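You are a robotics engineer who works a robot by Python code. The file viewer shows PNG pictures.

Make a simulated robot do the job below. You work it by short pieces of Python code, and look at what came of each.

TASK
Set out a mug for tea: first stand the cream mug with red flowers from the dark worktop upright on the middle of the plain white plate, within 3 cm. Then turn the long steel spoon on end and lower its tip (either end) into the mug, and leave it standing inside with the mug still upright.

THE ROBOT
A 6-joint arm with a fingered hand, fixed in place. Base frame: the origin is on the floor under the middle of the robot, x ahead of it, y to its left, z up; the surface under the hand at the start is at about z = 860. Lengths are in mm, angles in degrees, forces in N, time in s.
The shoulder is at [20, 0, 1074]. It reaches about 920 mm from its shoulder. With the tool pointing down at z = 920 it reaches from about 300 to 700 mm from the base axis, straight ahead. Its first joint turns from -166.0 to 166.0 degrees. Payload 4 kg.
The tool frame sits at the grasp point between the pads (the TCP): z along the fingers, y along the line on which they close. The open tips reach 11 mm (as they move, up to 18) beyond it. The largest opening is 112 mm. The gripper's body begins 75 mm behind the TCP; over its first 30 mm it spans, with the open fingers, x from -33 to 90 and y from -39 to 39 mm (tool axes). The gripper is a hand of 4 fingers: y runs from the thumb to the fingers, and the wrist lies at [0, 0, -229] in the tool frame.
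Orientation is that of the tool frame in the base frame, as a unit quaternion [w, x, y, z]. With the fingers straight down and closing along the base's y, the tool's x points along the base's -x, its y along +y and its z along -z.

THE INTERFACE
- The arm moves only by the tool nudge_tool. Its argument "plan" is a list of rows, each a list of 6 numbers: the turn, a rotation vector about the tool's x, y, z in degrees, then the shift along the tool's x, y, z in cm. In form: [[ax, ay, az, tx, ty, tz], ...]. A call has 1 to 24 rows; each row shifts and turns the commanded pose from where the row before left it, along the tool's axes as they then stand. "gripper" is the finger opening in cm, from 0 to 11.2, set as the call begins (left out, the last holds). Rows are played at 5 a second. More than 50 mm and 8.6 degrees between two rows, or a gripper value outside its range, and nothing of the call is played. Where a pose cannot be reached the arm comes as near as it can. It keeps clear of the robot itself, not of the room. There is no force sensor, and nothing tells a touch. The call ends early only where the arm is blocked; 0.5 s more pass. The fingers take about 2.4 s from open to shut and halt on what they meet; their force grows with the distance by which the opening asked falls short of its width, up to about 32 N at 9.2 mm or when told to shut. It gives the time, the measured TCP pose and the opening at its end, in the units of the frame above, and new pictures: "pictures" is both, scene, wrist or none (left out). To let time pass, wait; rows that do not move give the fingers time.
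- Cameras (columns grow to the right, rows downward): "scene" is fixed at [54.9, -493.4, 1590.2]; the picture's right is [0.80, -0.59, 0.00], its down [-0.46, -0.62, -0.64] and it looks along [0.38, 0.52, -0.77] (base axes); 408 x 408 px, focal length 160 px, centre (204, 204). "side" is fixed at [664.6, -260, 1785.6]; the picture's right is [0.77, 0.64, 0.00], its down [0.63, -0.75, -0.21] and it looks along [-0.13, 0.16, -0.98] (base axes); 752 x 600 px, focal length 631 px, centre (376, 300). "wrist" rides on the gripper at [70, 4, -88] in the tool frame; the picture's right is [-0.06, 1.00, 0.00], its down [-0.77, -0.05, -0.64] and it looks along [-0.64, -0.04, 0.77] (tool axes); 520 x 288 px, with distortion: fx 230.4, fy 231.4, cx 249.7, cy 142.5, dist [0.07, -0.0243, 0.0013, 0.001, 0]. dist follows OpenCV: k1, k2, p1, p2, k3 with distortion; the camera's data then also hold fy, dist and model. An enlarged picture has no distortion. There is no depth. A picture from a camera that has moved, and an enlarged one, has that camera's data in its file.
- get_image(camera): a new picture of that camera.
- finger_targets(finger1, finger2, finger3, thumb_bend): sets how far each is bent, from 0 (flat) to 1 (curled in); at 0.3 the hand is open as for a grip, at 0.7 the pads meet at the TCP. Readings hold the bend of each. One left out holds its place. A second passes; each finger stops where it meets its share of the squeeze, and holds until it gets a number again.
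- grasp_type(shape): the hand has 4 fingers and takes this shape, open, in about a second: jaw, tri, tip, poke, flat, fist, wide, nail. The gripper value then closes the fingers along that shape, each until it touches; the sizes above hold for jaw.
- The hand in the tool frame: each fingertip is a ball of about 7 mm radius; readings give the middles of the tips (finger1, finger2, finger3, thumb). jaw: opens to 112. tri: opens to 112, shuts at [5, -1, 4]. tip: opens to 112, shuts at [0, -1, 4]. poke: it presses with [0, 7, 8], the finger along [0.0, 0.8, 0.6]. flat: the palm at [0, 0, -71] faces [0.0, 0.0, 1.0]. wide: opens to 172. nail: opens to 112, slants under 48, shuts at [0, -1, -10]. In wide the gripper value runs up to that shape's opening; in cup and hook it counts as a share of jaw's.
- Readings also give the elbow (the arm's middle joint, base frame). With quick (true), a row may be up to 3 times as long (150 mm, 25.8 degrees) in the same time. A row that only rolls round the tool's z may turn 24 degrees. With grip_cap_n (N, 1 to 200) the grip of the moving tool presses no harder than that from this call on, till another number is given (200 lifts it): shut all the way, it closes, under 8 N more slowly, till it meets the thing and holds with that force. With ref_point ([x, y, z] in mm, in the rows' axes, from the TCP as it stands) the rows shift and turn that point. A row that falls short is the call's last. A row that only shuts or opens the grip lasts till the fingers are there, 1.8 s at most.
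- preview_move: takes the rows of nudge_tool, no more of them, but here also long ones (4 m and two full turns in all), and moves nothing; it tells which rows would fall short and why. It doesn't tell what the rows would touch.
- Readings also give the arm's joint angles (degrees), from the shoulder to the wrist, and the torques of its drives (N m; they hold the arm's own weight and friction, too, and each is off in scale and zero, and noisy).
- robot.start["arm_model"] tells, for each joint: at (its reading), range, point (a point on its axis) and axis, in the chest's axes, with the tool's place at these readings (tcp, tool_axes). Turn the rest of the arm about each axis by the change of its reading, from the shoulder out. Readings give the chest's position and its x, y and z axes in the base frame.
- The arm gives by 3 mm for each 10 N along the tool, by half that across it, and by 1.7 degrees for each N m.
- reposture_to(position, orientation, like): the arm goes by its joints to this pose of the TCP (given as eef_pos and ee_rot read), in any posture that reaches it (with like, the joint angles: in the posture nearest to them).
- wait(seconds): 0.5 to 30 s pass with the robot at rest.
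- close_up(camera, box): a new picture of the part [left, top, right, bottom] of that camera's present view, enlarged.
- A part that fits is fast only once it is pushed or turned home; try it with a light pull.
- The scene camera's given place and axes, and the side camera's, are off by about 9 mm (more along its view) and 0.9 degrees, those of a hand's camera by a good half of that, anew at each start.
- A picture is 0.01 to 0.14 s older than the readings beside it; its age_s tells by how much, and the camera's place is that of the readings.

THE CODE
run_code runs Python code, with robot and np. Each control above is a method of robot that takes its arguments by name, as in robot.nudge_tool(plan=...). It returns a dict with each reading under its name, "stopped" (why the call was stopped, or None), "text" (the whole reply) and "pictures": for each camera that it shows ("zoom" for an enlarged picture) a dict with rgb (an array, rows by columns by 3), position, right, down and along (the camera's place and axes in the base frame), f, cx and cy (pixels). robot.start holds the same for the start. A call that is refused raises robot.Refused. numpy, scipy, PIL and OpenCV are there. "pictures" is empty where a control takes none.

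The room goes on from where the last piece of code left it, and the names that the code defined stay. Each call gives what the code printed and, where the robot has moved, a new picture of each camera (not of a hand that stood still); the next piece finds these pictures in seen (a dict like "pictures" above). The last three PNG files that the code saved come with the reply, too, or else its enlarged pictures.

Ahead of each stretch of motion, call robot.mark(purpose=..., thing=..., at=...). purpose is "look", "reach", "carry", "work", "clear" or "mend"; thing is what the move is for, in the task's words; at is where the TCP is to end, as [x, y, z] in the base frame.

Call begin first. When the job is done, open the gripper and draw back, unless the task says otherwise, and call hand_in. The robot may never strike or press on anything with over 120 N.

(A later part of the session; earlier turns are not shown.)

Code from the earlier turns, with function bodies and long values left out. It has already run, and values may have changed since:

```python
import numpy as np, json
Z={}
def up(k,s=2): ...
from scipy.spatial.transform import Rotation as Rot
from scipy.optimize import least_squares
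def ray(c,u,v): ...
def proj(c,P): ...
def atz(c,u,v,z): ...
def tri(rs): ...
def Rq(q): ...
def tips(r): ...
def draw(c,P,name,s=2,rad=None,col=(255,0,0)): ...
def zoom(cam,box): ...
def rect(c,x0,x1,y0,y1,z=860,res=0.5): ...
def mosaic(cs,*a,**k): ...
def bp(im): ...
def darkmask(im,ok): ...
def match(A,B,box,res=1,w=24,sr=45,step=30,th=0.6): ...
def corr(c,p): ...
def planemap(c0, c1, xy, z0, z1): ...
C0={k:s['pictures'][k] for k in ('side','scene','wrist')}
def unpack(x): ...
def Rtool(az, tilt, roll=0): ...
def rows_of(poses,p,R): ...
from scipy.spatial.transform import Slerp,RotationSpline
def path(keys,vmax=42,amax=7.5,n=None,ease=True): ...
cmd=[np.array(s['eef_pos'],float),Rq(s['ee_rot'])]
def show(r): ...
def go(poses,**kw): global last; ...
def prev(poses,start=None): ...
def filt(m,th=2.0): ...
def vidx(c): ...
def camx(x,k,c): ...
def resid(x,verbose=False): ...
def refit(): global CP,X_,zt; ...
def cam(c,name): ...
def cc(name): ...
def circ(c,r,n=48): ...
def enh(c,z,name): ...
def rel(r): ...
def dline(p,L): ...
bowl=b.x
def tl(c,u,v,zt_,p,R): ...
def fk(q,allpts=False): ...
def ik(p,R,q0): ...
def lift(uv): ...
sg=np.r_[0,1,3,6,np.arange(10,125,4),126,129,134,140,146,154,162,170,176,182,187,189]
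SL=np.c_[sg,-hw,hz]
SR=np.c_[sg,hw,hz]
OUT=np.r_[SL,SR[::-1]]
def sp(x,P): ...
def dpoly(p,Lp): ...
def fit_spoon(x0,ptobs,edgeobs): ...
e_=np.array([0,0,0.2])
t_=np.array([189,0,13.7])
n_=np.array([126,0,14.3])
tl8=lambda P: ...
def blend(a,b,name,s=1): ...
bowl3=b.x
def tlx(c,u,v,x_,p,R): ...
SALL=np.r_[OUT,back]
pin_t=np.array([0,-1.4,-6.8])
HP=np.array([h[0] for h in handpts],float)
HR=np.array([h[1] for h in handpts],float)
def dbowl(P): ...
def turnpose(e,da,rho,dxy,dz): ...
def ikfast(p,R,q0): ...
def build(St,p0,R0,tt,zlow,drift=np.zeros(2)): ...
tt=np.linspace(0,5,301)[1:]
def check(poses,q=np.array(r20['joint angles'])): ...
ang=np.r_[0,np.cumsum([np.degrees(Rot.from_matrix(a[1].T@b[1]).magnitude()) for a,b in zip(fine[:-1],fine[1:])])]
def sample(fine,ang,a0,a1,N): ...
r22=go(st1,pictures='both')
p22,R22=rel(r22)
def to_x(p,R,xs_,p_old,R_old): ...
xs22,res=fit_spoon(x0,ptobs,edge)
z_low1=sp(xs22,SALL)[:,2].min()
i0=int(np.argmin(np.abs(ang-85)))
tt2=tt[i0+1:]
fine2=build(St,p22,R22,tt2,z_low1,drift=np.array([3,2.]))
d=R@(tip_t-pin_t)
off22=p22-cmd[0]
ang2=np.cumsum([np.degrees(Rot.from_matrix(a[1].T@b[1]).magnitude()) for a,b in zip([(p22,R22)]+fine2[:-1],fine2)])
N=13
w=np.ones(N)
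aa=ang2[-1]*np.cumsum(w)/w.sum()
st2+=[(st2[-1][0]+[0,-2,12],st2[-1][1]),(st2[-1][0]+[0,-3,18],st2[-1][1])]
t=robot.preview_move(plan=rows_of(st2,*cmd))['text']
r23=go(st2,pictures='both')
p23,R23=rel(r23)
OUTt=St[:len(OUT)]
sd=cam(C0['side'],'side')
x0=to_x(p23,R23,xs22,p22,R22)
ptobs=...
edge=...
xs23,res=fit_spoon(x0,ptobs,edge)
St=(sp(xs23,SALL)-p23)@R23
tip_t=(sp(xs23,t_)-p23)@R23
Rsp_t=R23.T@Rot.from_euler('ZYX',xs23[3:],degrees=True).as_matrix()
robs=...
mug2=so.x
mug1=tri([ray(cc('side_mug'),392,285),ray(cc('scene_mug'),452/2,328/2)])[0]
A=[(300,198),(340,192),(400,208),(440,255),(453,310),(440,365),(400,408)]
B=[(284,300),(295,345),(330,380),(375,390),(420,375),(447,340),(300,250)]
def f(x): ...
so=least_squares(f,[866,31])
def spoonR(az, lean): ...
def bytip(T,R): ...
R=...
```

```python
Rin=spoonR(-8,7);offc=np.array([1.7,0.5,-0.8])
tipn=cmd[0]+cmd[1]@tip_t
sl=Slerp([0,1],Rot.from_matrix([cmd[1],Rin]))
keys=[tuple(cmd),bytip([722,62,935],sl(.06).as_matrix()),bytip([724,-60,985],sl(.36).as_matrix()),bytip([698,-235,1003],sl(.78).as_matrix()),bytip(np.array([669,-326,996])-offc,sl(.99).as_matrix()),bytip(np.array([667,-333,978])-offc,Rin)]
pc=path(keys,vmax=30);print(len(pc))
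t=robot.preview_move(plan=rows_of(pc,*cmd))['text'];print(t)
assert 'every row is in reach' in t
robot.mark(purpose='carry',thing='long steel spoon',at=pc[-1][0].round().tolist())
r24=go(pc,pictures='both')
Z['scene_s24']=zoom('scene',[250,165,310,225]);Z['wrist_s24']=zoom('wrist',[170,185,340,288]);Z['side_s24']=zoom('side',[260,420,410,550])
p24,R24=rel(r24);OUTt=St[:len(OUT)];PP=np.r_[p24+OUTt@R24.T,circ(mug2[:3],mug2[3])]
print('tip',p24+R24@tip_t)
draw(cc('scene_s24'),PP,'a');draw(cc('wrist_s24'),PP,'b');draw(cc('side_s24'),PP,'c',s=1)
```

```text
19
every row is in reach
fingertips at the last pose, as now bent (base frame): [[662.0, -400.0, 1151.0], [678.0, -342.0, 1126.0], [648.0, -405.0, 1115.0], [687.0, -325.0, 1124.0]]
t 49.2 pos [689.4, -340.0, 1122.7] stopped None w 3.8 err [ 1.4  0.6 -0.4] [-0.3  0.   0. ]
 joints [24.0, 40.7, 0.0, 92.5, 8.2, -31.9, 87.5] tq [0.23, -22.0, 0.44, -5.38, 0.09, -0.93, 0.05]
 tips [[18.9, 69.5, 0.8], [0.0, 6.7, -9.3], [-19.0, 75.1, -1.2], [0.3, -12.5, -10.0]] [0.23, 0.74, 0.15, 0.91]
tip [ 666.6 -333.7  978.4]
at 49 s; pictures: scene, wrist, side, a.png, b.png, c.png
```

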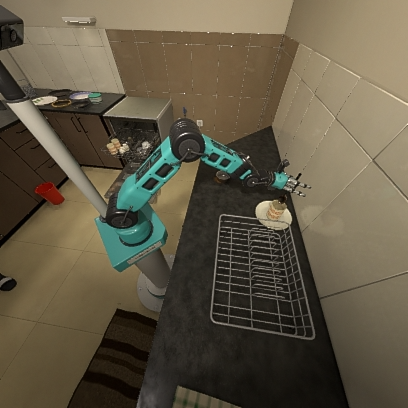

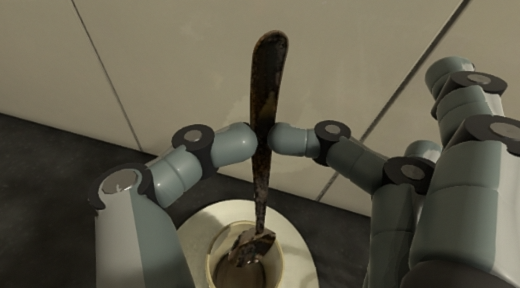

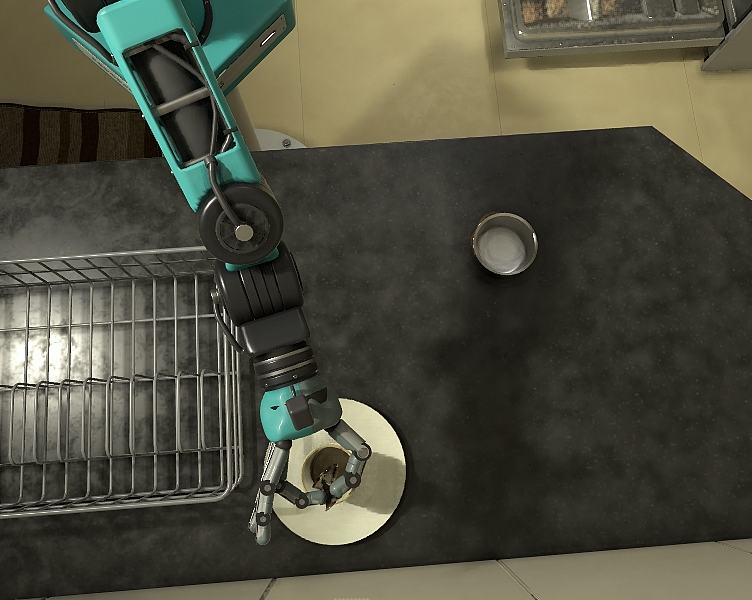

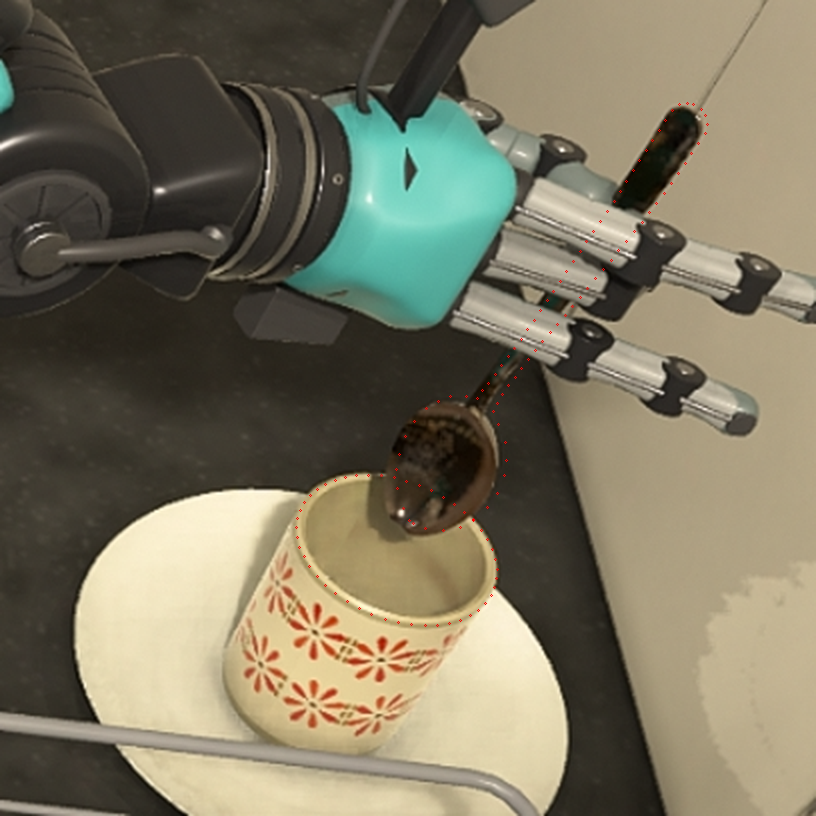

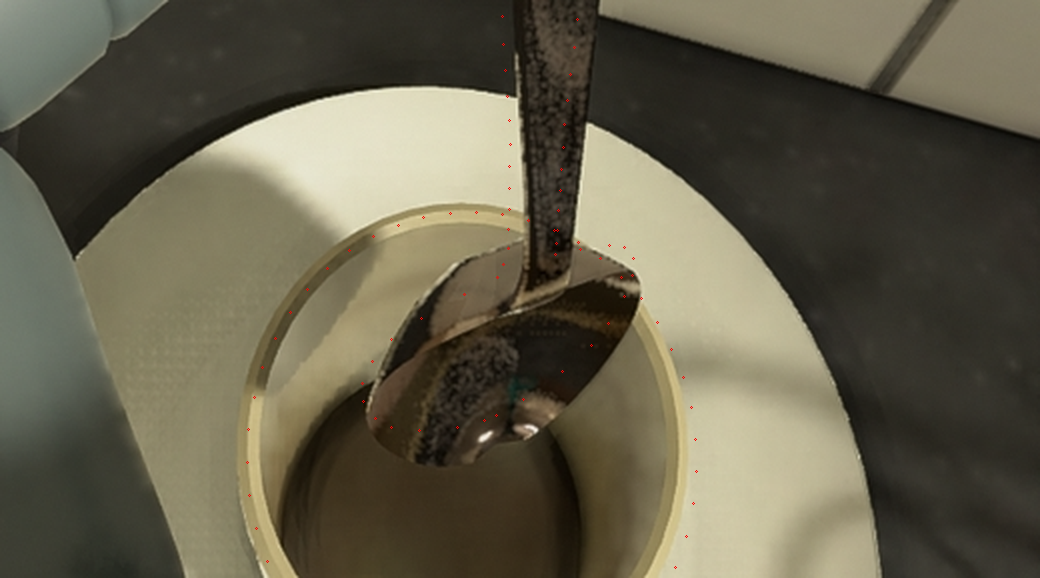

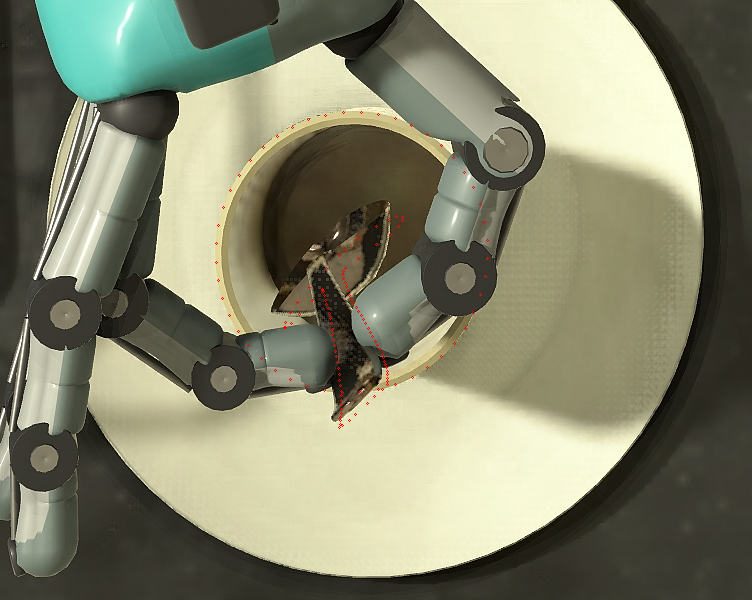

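```python
x0=to_x(p24,R24,xs23,p23,R23)
Z['wrist_s24b']=zoom('wrist',[140,15,400,275]);W24=cam(r24['pictures']['wrist'],'wrist')
ptobs=[(W24,(275,31),e_),(cc('scene_s24'),(690/2,106/2),e_),(cc('scene_s24'),(408/2,532/2),t_),(cc('scene_s24'),(476/2,408/2),n_),(cc('wrist_s24'),(545/2,290/2),n_),(cc('side_s24'),(317,260),n_)]
edge=[(cc('scene_s24'),np.array([(388,475),(497,470),(410,420),(470,518),(440,403),(660,125),(692,145),(618,192),(645,208)])/2),
(cc('wrist_s24'),np.array([(517,50),(597,50),(525,200),(578,200),(640,290),(366,412),(420,464),(590,380)])/2),
(cc('side_s24'),np.array([(387,202),(272,312),(335,420)]))]
# optimise a small turn about the present guess (Euler angles are poor near upright)
def fit2(x0):
    R0=Rot.from_euler('ZYX',x0[3:],degrees=True)
    def tox(y): return np.r_[y[:3],(Rot.from_rotvec(np.radians(y[3:]))*R0).as_euler('ZYX',degrees=True)]
    def f(y):
        x=tox(y);r=[]
        for c,uv,Pm in ptobs:
            o,d=ray(c,*uv);r+=list(np.cross(sp(x,Pm)-o,d))
        for c,uvs in edge:
            W=sp(x,np.r_[OUT,OUT[:1]]);Lp=proj(c,W)
            for uv in uvs:
                i=np.argmin(np.linalg.norm(Lp-uv,axis=1));r.append(dpoly(np.array(uv),Lp)*((W[i]-c['position'])@c['along'])/c['f'])
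        return np.array(r)
    so=least_squares(f,np.r_[x0[:3],0,0,0],loss='soft_l1',diff_step=None,x_scale=1.0);return tox(so.x),so.fun
xs24,res=fit2(x0);print(xs24,np.abs(res).max(),np.abs(res).mean())
St=(sp(xs24,SALL)-p24)@R24;tip_t=(sp(xs24,t_)-p24)@R24;print(tip_t,sp(xs24,t_))
Rsp_t=R24.T@Rot.from_euler('ZYX',xs24[3:],degrees=True).as_matrix();print(Rsp_t.round(2).tolist())
bk=-R24@Rsp_t[:,2];azb=np.degrees(np.arctan2(bk[1],bk[0]));d=R24@(pin_t-tip_t);print('back az',azb,'lean',np.degrees(np.arccos(d[2]/np.linalg.norm(d))),np.degrees(np.arctan2(d[1],d[0])))
def clear(p,R):
    S=p+St@R.T;m=S[:,2]<962;return (32.8-np.linalg.norm(S[m,:2]-mug2[:2],axis=1)).min().round(1) if m.any() else None,S[:,2].min().round(1)
for ln,dz,o in ((7,950,-6),(8,920,-6),(11,890,-4),(15,874,-2),(18,868,-1),(20,868,-1)):
    h=np.array([np.cos(np.radians(azb)),np.sin(np.radians(azb))])
    p,R=bytip([*(mug2[:2]+o*h),dz],spoonR(azb,ln));print(ln,dz,p,clear(p,R))
draw(cc('wrist_s24'),sp(xs24,OUT),'b');draw(cc('side_s24'),sp(xs24,OUT),'c',s=1)
```

```text
[ 688.4 -336.  1166.5  176.9   85.9    5.1] 2.0318716826400873 0.567844443005316
[-146.1  -12.5    0.4] [ 661.4 -333.3  978.9]
[[-0.99, -0.05, -0.16], [-0.11, 0.92, 0.37], [0.13, 0.38, -0.91]]
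back az -8.189359118819912 lean 9.028566141857498 -5.033866819869184
7 950 [ 684.9 -339.7 1094.7] (np.float64(17.9), np.float64(950.0))
8 920 [ 687.4 -340.1 1064.2] (np.float64(12.9), np.float64(920.0))
11 890 [ 696.8 -341.4 1032.7] (np.float64(13.0), np.float64(890.0))
15 874 [ 708.6 -343.1 1014. ] (np.float64(12.0), np.float64(874.0))
18 868 [ 716.8 -344.3 1005.5] (np.float64(8.9), np.float64(868.0))
20 868 [ 721.5 -345.  1003.7] (np.float64(5.8), np.float64(868.0))
at 49 s; pictures: b.png, c.png
```

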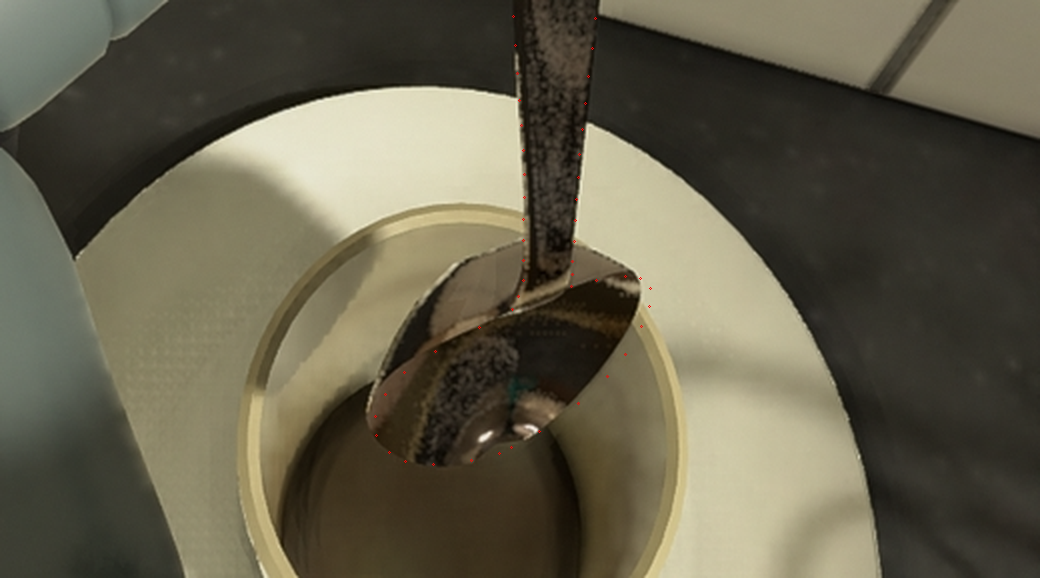

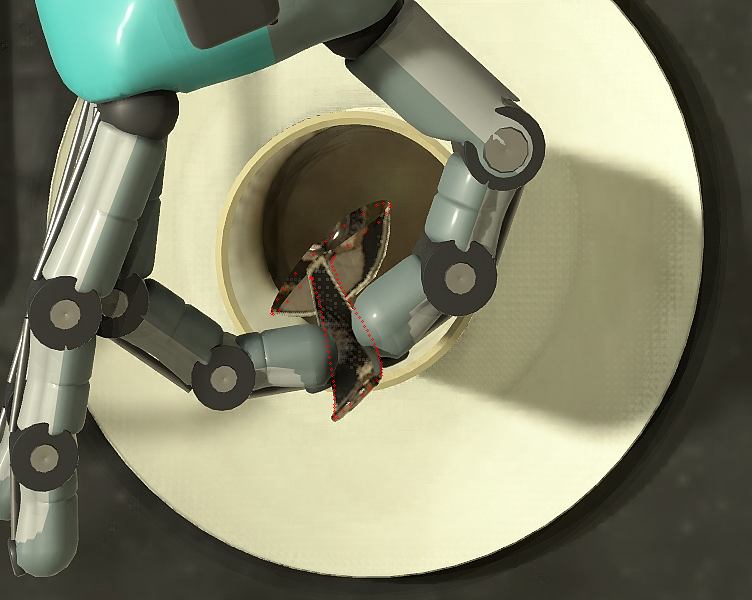

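```python
offc=p24-cmd[0];offc[2]=0
h=np.array([np.cos(np.radians(azb)),np.sin(np.radians(azb))])
def inpose(ln,z,o): return bytip(np.array([*(mug2[:2]+o*h),z])-offc,spoonR(azb,ln))
keys=[tuple(cmd),inpose(9,940,-6),inpose(11,900,-4),inpose(16,878,-2),inpose(21,869,-1)]
pi_=path(keys,vmax=13,amax=2.6);print(len(pi_),[clear(p+offc,R)[0] for p,R in pi_])
t=robot.preview_move(plan=rows_of(pi_,*cmd))['text'];print(t)
assert 'every row is in reach' in t
robot.mark(purpose='carry',thing='long steel spoon',at=pi_[-1][0].round().tolist())
r25=go(pi_,pictures='both')
Z['scene_s25']=zoom('scene',[250,170,310,230]);Z['wrist_s25']=zoom('wrist',[170,185,340,288]);Z['side_s25']=zoom('side',[270,425,400,535]);Z['wrist_s25b']=zoom('wrist',[140,15,400,275])
p25,R25=rel(r25);OUTt=St[:len(OUT)];PP=np.r_[p25+OUTt@R25.T,circ(mug2[:3],mug2[3])]
print('tip',p25+R25@tip_t,clear(p25,R25))
draw(cc('scene_s25'),PP,'a');blend('wrist_s24b','wrist_s25b','b.png',3);draw(cc('side_s25'),PP,'c',s=2)
```

```text
13 [None, None, np.float64(20.1), np.float64(14.4), np.float64(12.9), np.float64(13.0), np.float64(13.1), np.float64(13.0), np.float64(12.6), np.float64(11.8), np.float64(10.5), np.float64(5.7), np.float64(4.2)]
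every row is in reach
fingertips at the last pose, as now bent (base frame): [[702.0, -407.0, 1035.0], [714.0, -347.0, 1009.0], [682.0, -411.0, 1003.0], [721.0, -330.0, 1006.0]]
t 52.3 pos [724.7, -346.7, 1005.0] stopped None w 3.8 err [ 2.3 -0.7  1.3] [ 0.2 -0.4  0.2]
 joints [22.6, 53.6, 0.0, 81.1, 9.7, -22.2, 84.8] tq [0.05, -22.52, 0.54, -4.35, 0.1, -0.19, 0.0]
 tips [[18.9, 69.5, 0.8], [0.0, 6.7, -9.3], [-19.0, 75.1, -1.2], [0.6, -11.7, -10.7]] [0.23, 0.74, 0.15, 0.91]
tip [ 668.9 -334.5  870. ] (np.float64(2.7), np.float64(870.0))
at 52 s; pictures: scene, wrist, side, a.png, b.png, c.png
```

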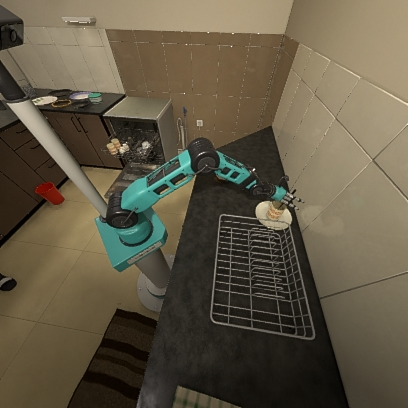

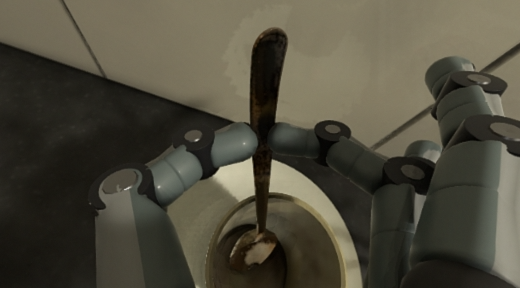

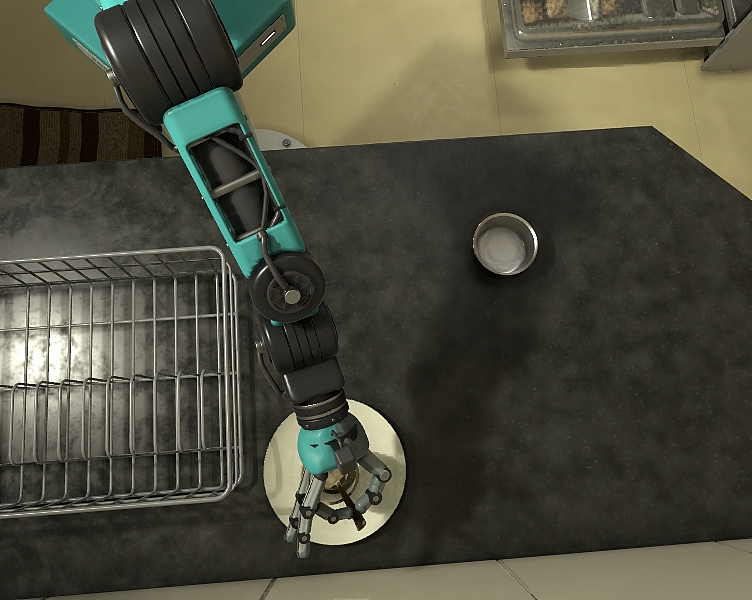

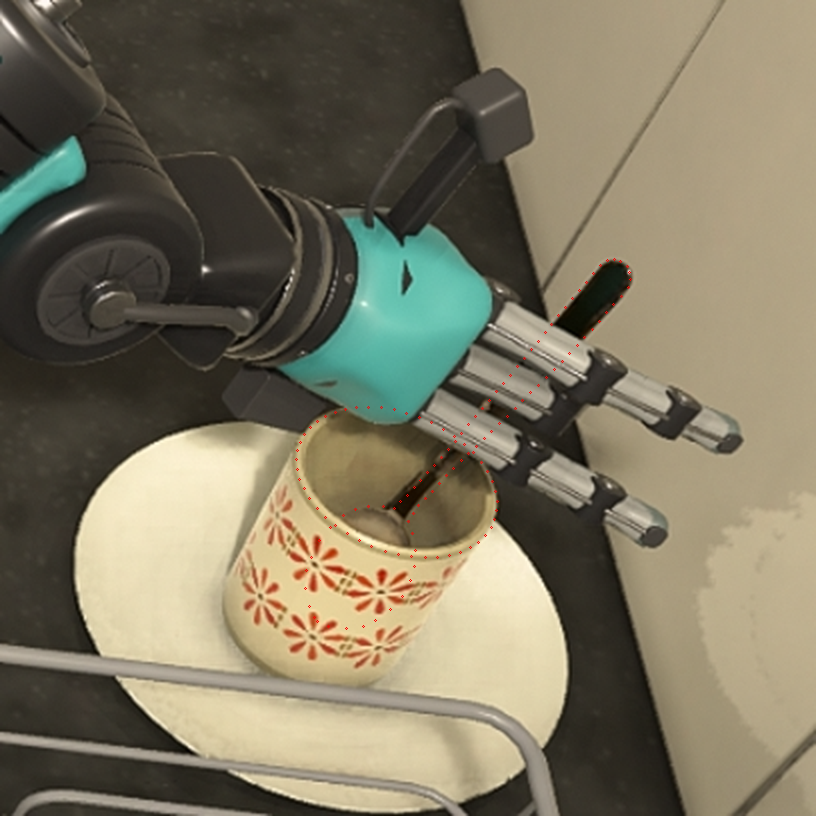

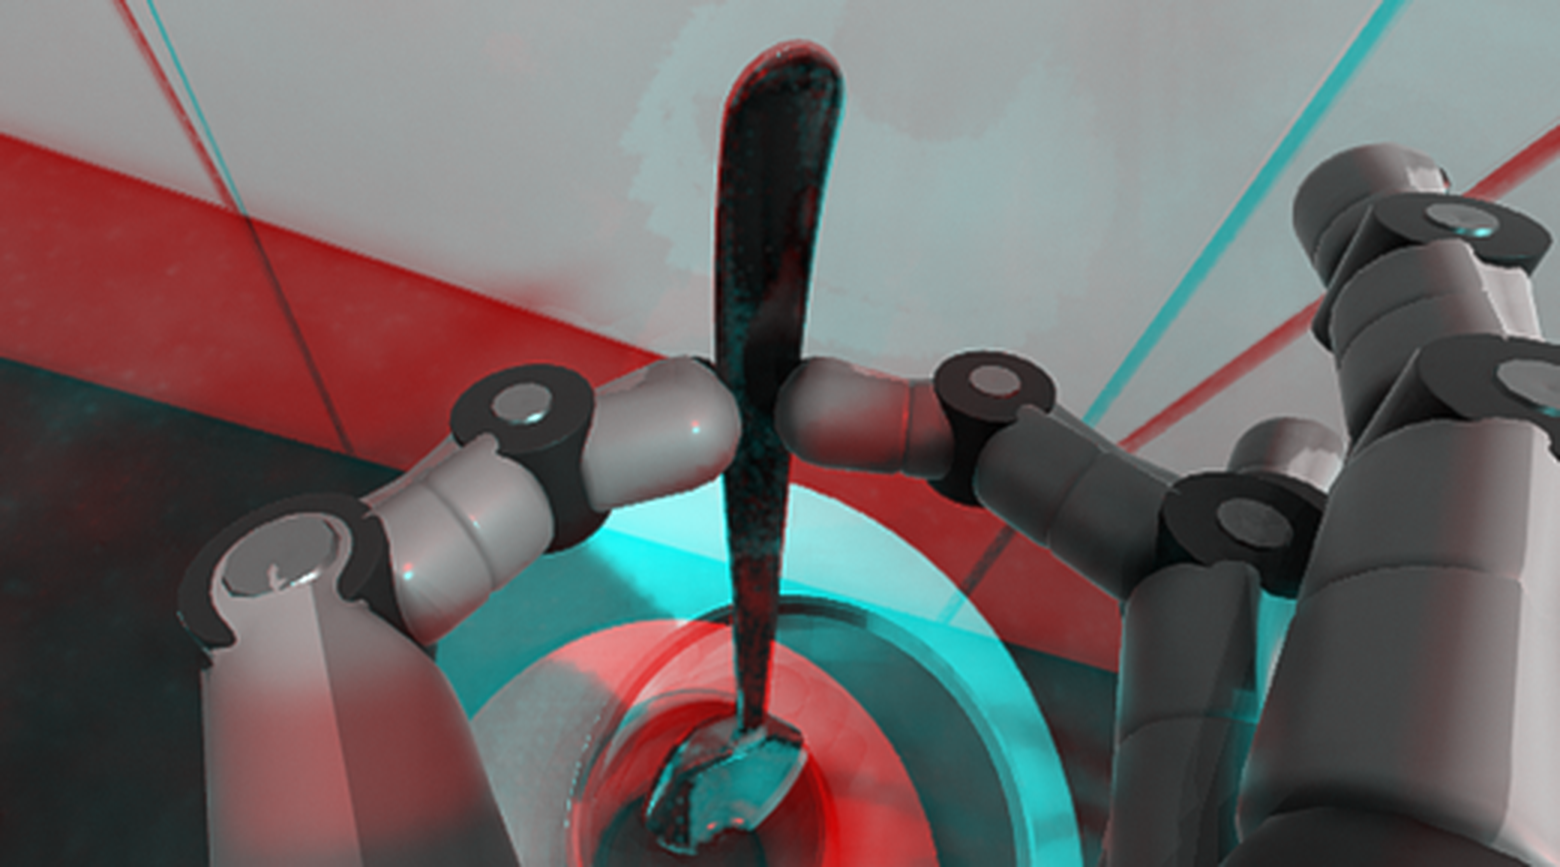

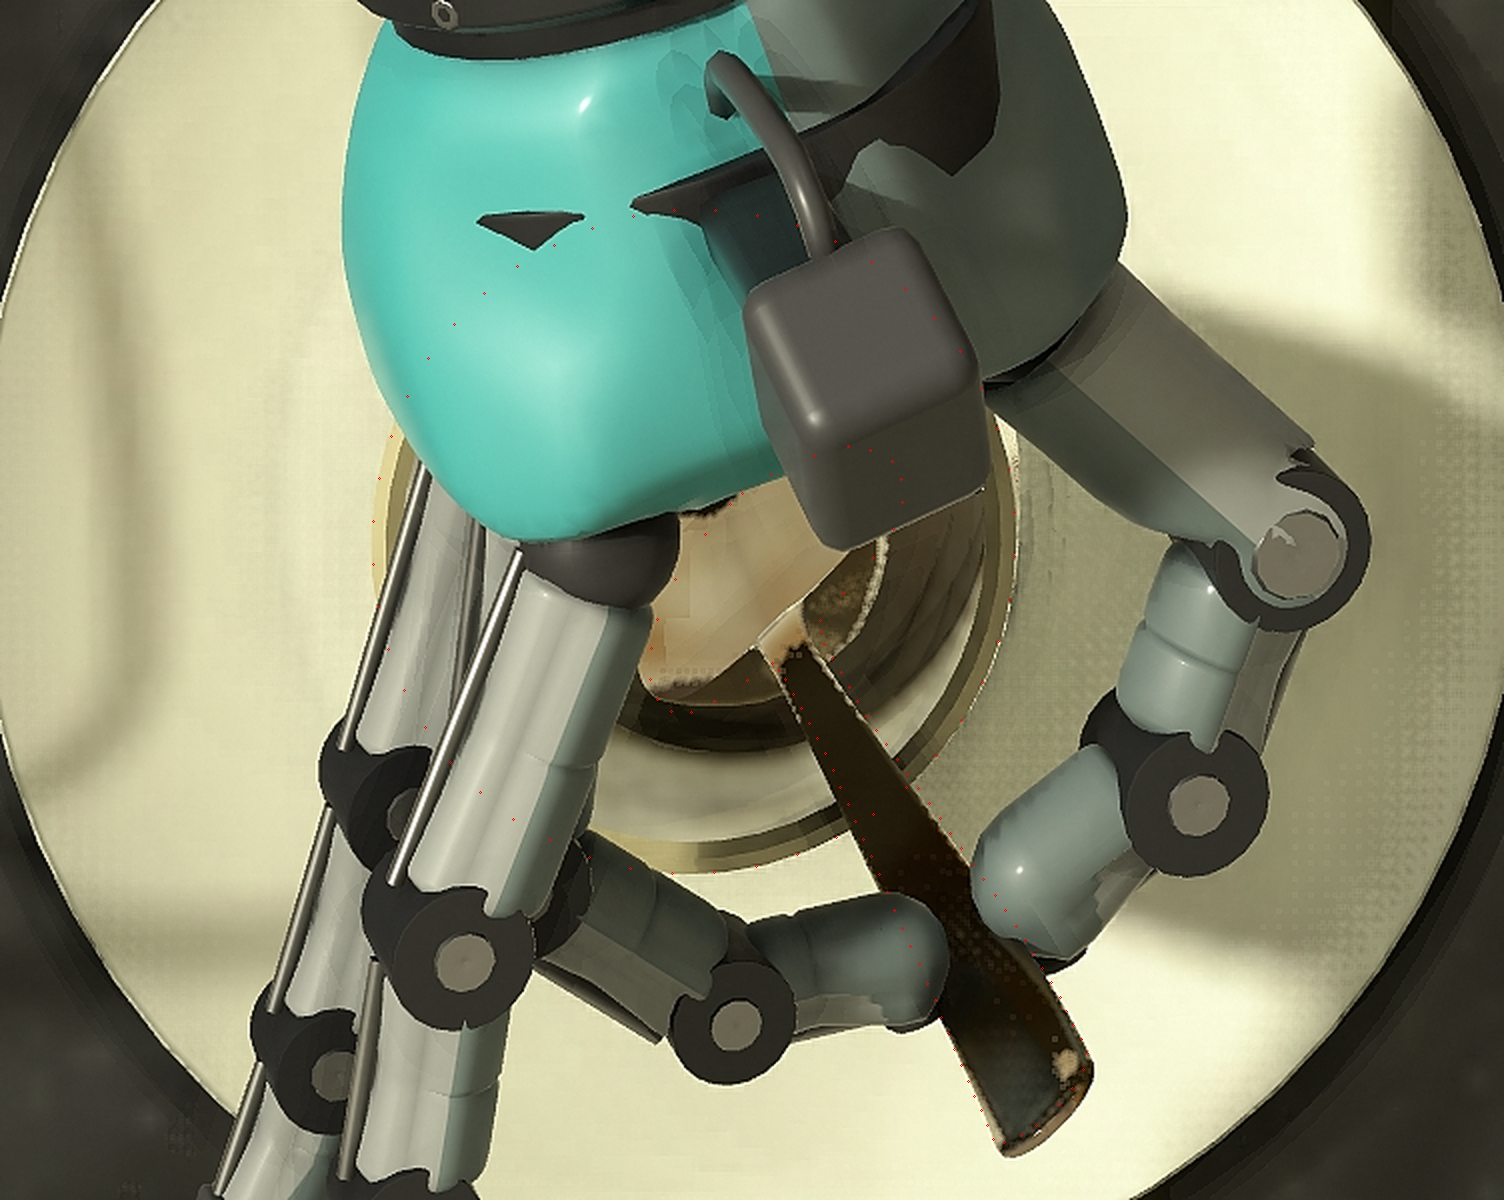

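```python
robot.mark(purpose='clear',thing='long steel spoon',at=(cmd[0]-cmd[1][:,2]*110+[0,0,45]).round().tolist())
r26=go([tuple(cmd)],gripper=3.8,pictures='both')
Z['scene_s26']=zoom('scene',[250,170,310,230]);Z['side_s26']=zoom('side',[270,430,410,550])
up('scene_s26');up('side_s26',1)
```

```text
t 54.2 pos [723.6, -346.9, 1003.7] stopped None w 37.2 err [ 1.2 -0.9  0. ] [ 0.1 -0.2  0.1]
 joints [22.6, 53.6, 0.0, 81.2, 9.7, -22.3, 84.8] tq [-0.31, -24.52, 0.44, -5.29, 0.18, -0.74, 0.02]
 tips [[19.5, 81.3, -5.9], [0.2, 26.1, -8.5], [-19.9, 85.6, -8.7], [0.2, -27.0, -10.8]] [0.06, 0.6, 0.03, 0.42]
at 54 s; pictures: scene, wrist, side, scene_s26.png, side_s26.png
```

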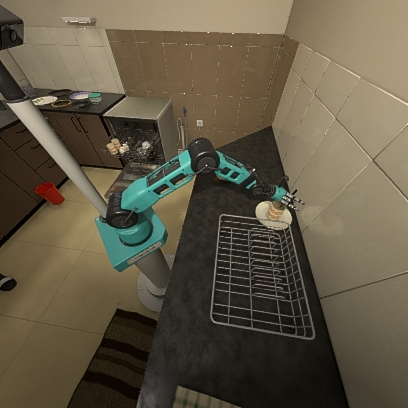

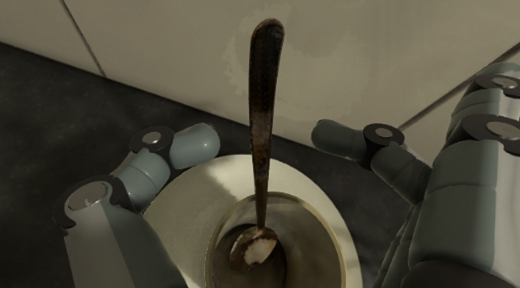

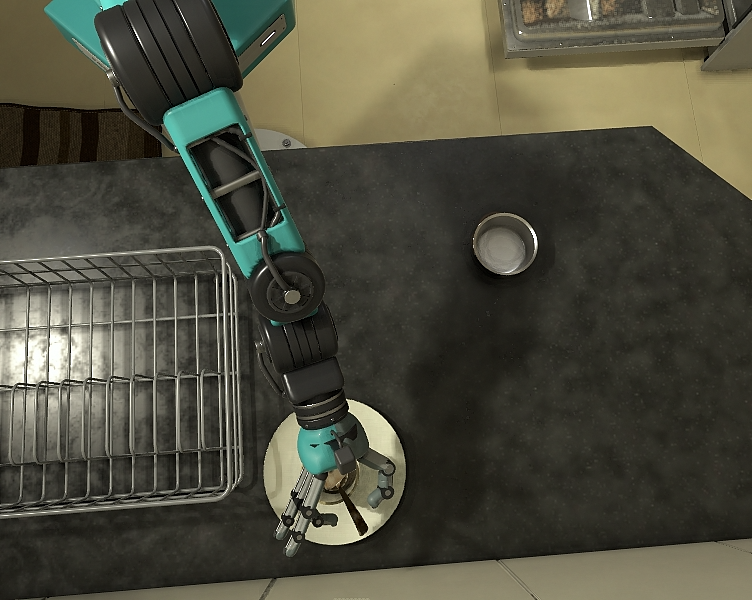

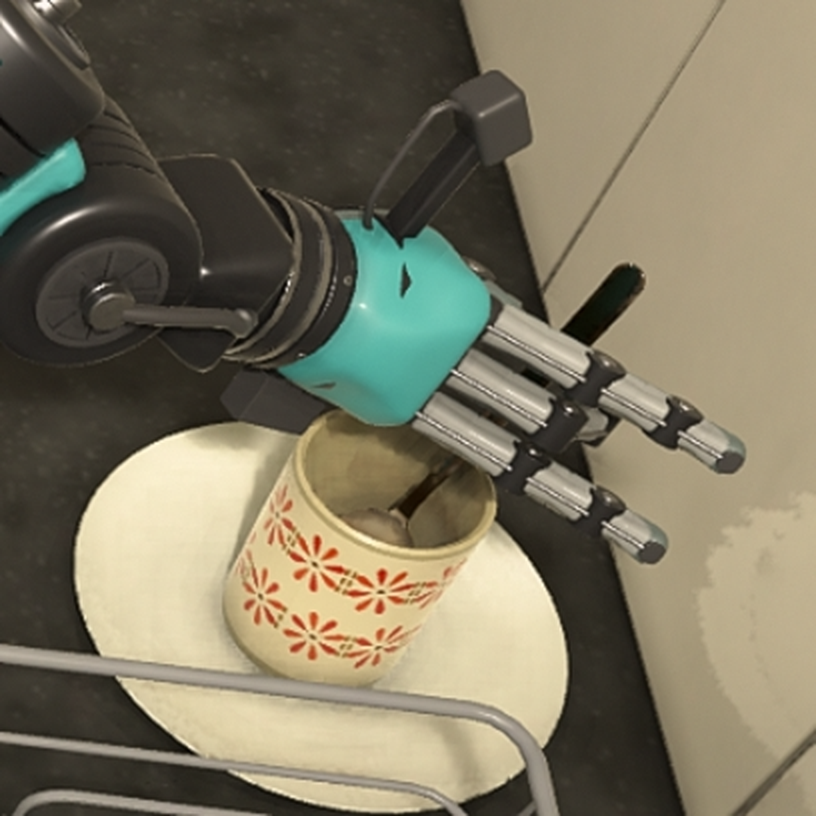

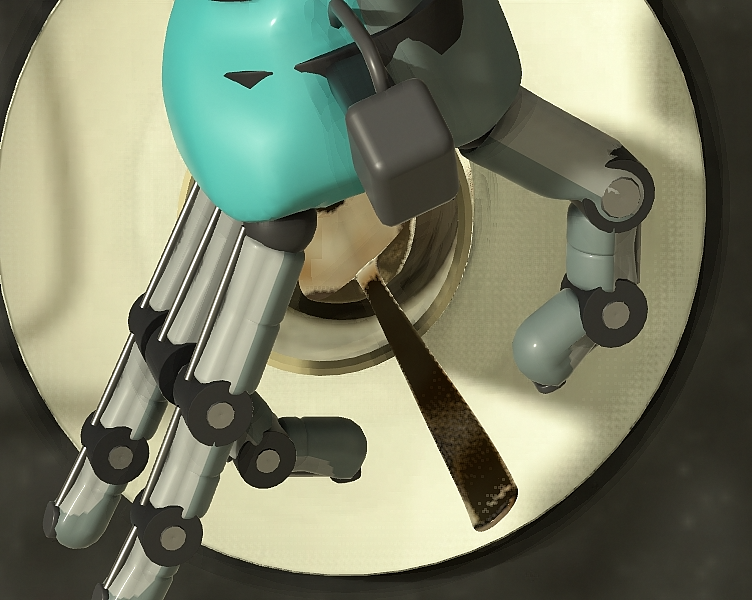

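```python
zz=cmd[1][:,2];c0=cmd[0].copy()
pw=path([tuple(cmd),(c0-zz*35+[0,0,8],cmd[1]),(c0-zz*150+[0,0,65],cmd[1])],vmax=32)
t=robot.preview_move(plan=rows_of(pw,*cmd))['text'];print(t)
assert 'every row is in reach' in t
robot.mark(purpose='clear',thing='long steel spoon',at=pw[-1][0].round().tolist())
r27=go(pw,pictures='both')
Z['scene_f']=zoom('scene',[245,175,305,235]);Z['side_f']=zoom('side',[235,390,435,550]);Z['side_fb']=zoom('side',[445,165,595,315])
up('scene_f');up('side_f',1);up('side_fb',1)
```

```text
every row is in reach
fingertips at the last pose, as now bent (base frame): [[574.0, -340.0, 1162.0], [589.0, -289.0, 1135.0], [554.0, -340.0, 1130.0], [611.0, -243.0, 1124.0]]
t 56.2 pos [608.7, -269.8, 1126.4] stopped None w 37.8 err [3.4 1.3 1.2] [ 0.1 -0.2  0.1]
 joints [18.6, 26.3, 0.0, 110.6, 13.9, -23.8, 88.4] tq [0.26, -17.1, 0.8, -5.7, 0.19, -0.64, -0.04]
 tips [[19.5, 81.3, -5.9], [0.2, 26.1, -8.5], [-19.9, 85.6, -8.7], [0.2, -27.0, -10.8]] [0.06, 0.6, 0.03, 0.42]
at 56 s; pictures: scene, wrist, side, scene_f.png, side_f.png, side_fb.png
```

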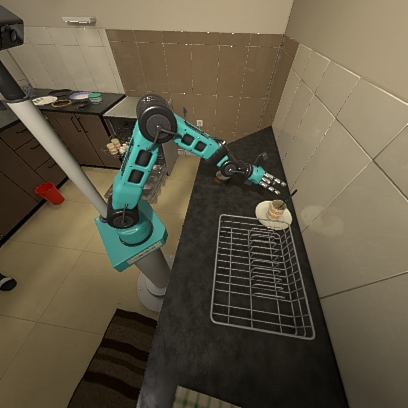

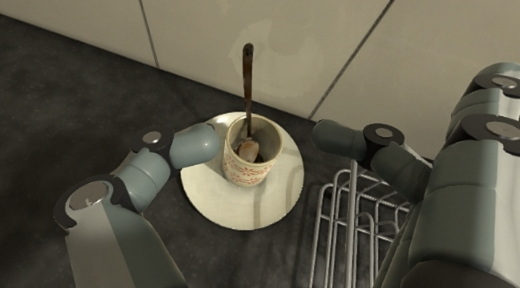

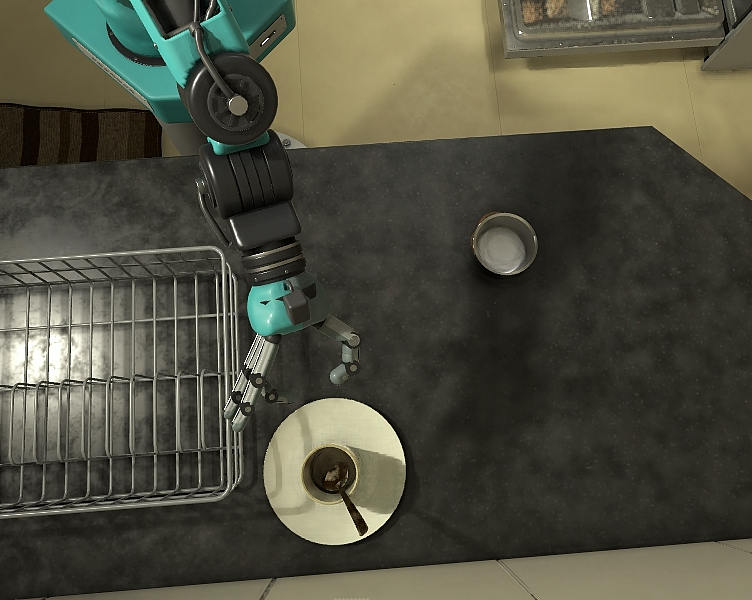

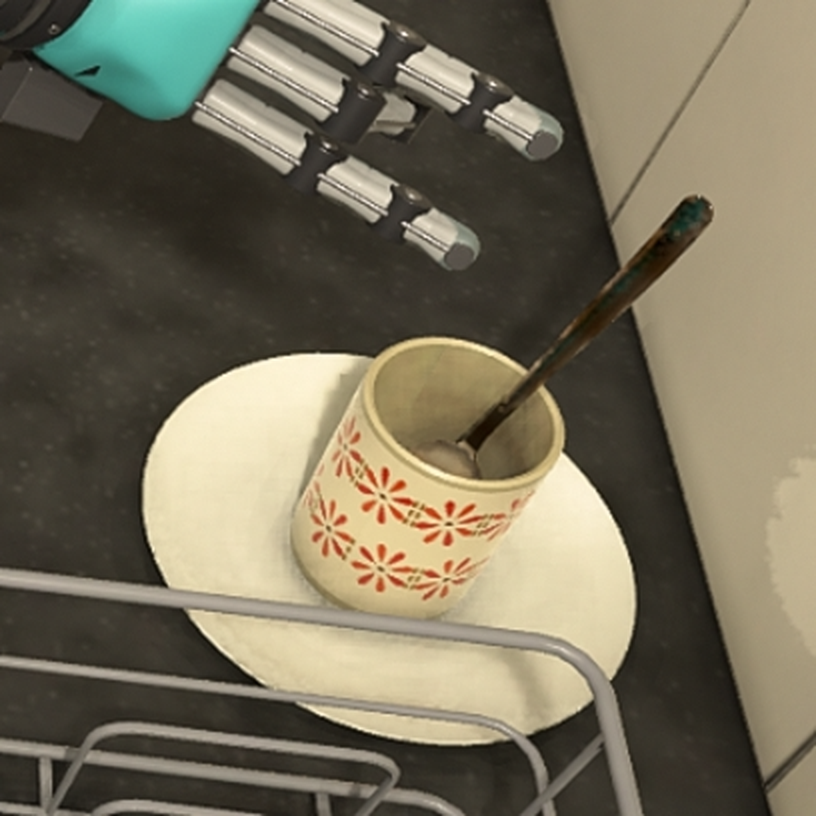

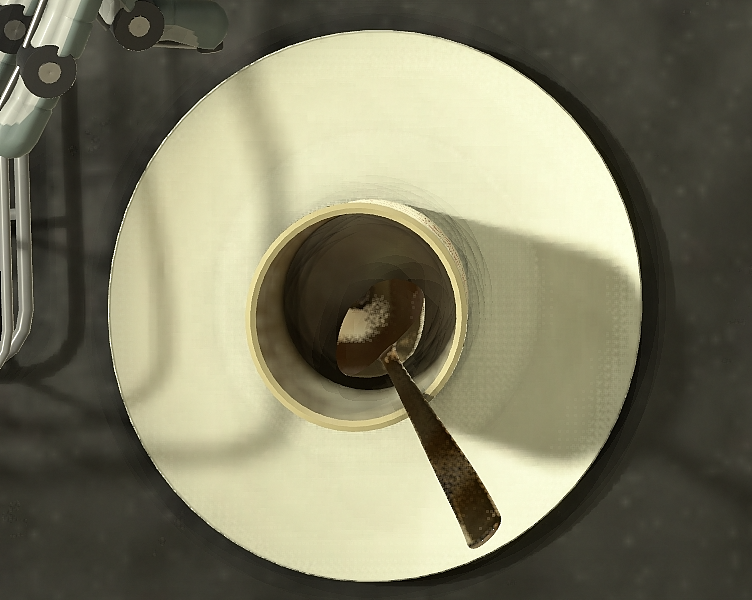

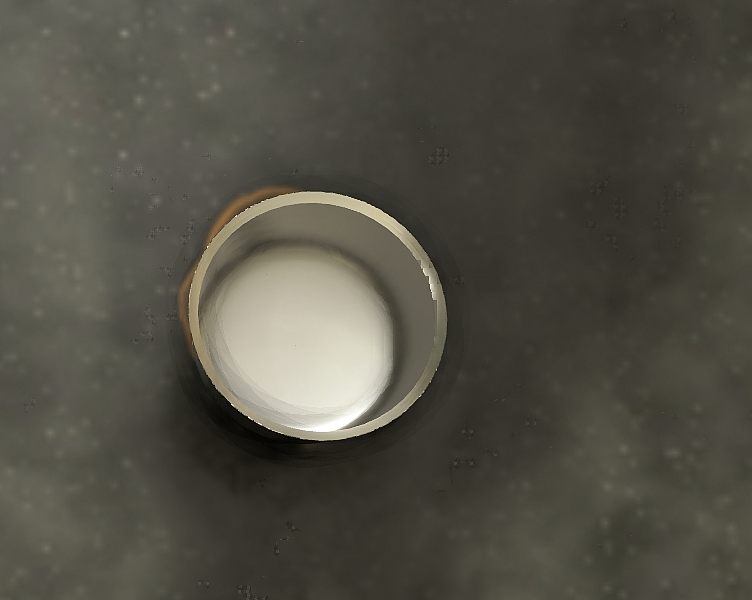

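```python
def cfit(obs,x0):
    f=lambda x:[np.linalg.norm(atz(cc(k),a/sc,b/sc,x[2])[:2]-x[:2])-x[3] for k,P,sc in obs for a,b in P]
    return least_squares(f,x0).x
mf=cfit([('side_f',[(247,318),(465,318),(356,202),(356,432),(280,236),(433,238),(280,400)],1),('scene_f',[(364,390),(565,440),(440,337),(490,490),(400,455)],2)],[668,-332,959,37])
pf=cfit([('side_f',[(108,305),(642,305),(378,30),(372,581)],1),('scene_f',[(142,500),(636,595),(320,353),(455,745)],2)],[668,-332,877,98])
print('mug',mf,'plate',pf,'offset',np.linalg.norm(mf[:2]-pf[:2]).round(1))
E,e=tri([ray(cc('side_f'),488,536),ray(cc('scene_f'),703/2,199/2)]);N,e2=tri([ray(cc('side_f'),391,355),ray(cc('scene_f'),466/2,446/2)])
d=E-N;print(E,N,'handle lean',np.degrees(np.arccos(d[2]/np.linalg.norm(d))).round(1))
print('bowl moved',np.linalg.norm(bowl3[:2]-bowl[:2]).round(1))
```

```text
mug [ 668.  -333.4  961.4   36.6] plate [ 669.3 -331.6  877.5   97.9] offset 2.2
[ 738.6 -347.1 1044.6] [ 685.3 -337.   930. ] handle lean 25.3
bowl moved 4.5
at 56 s; pictures: none, as the robot has not moved
```

Request:
hand_in()

```text
Handed in.
```

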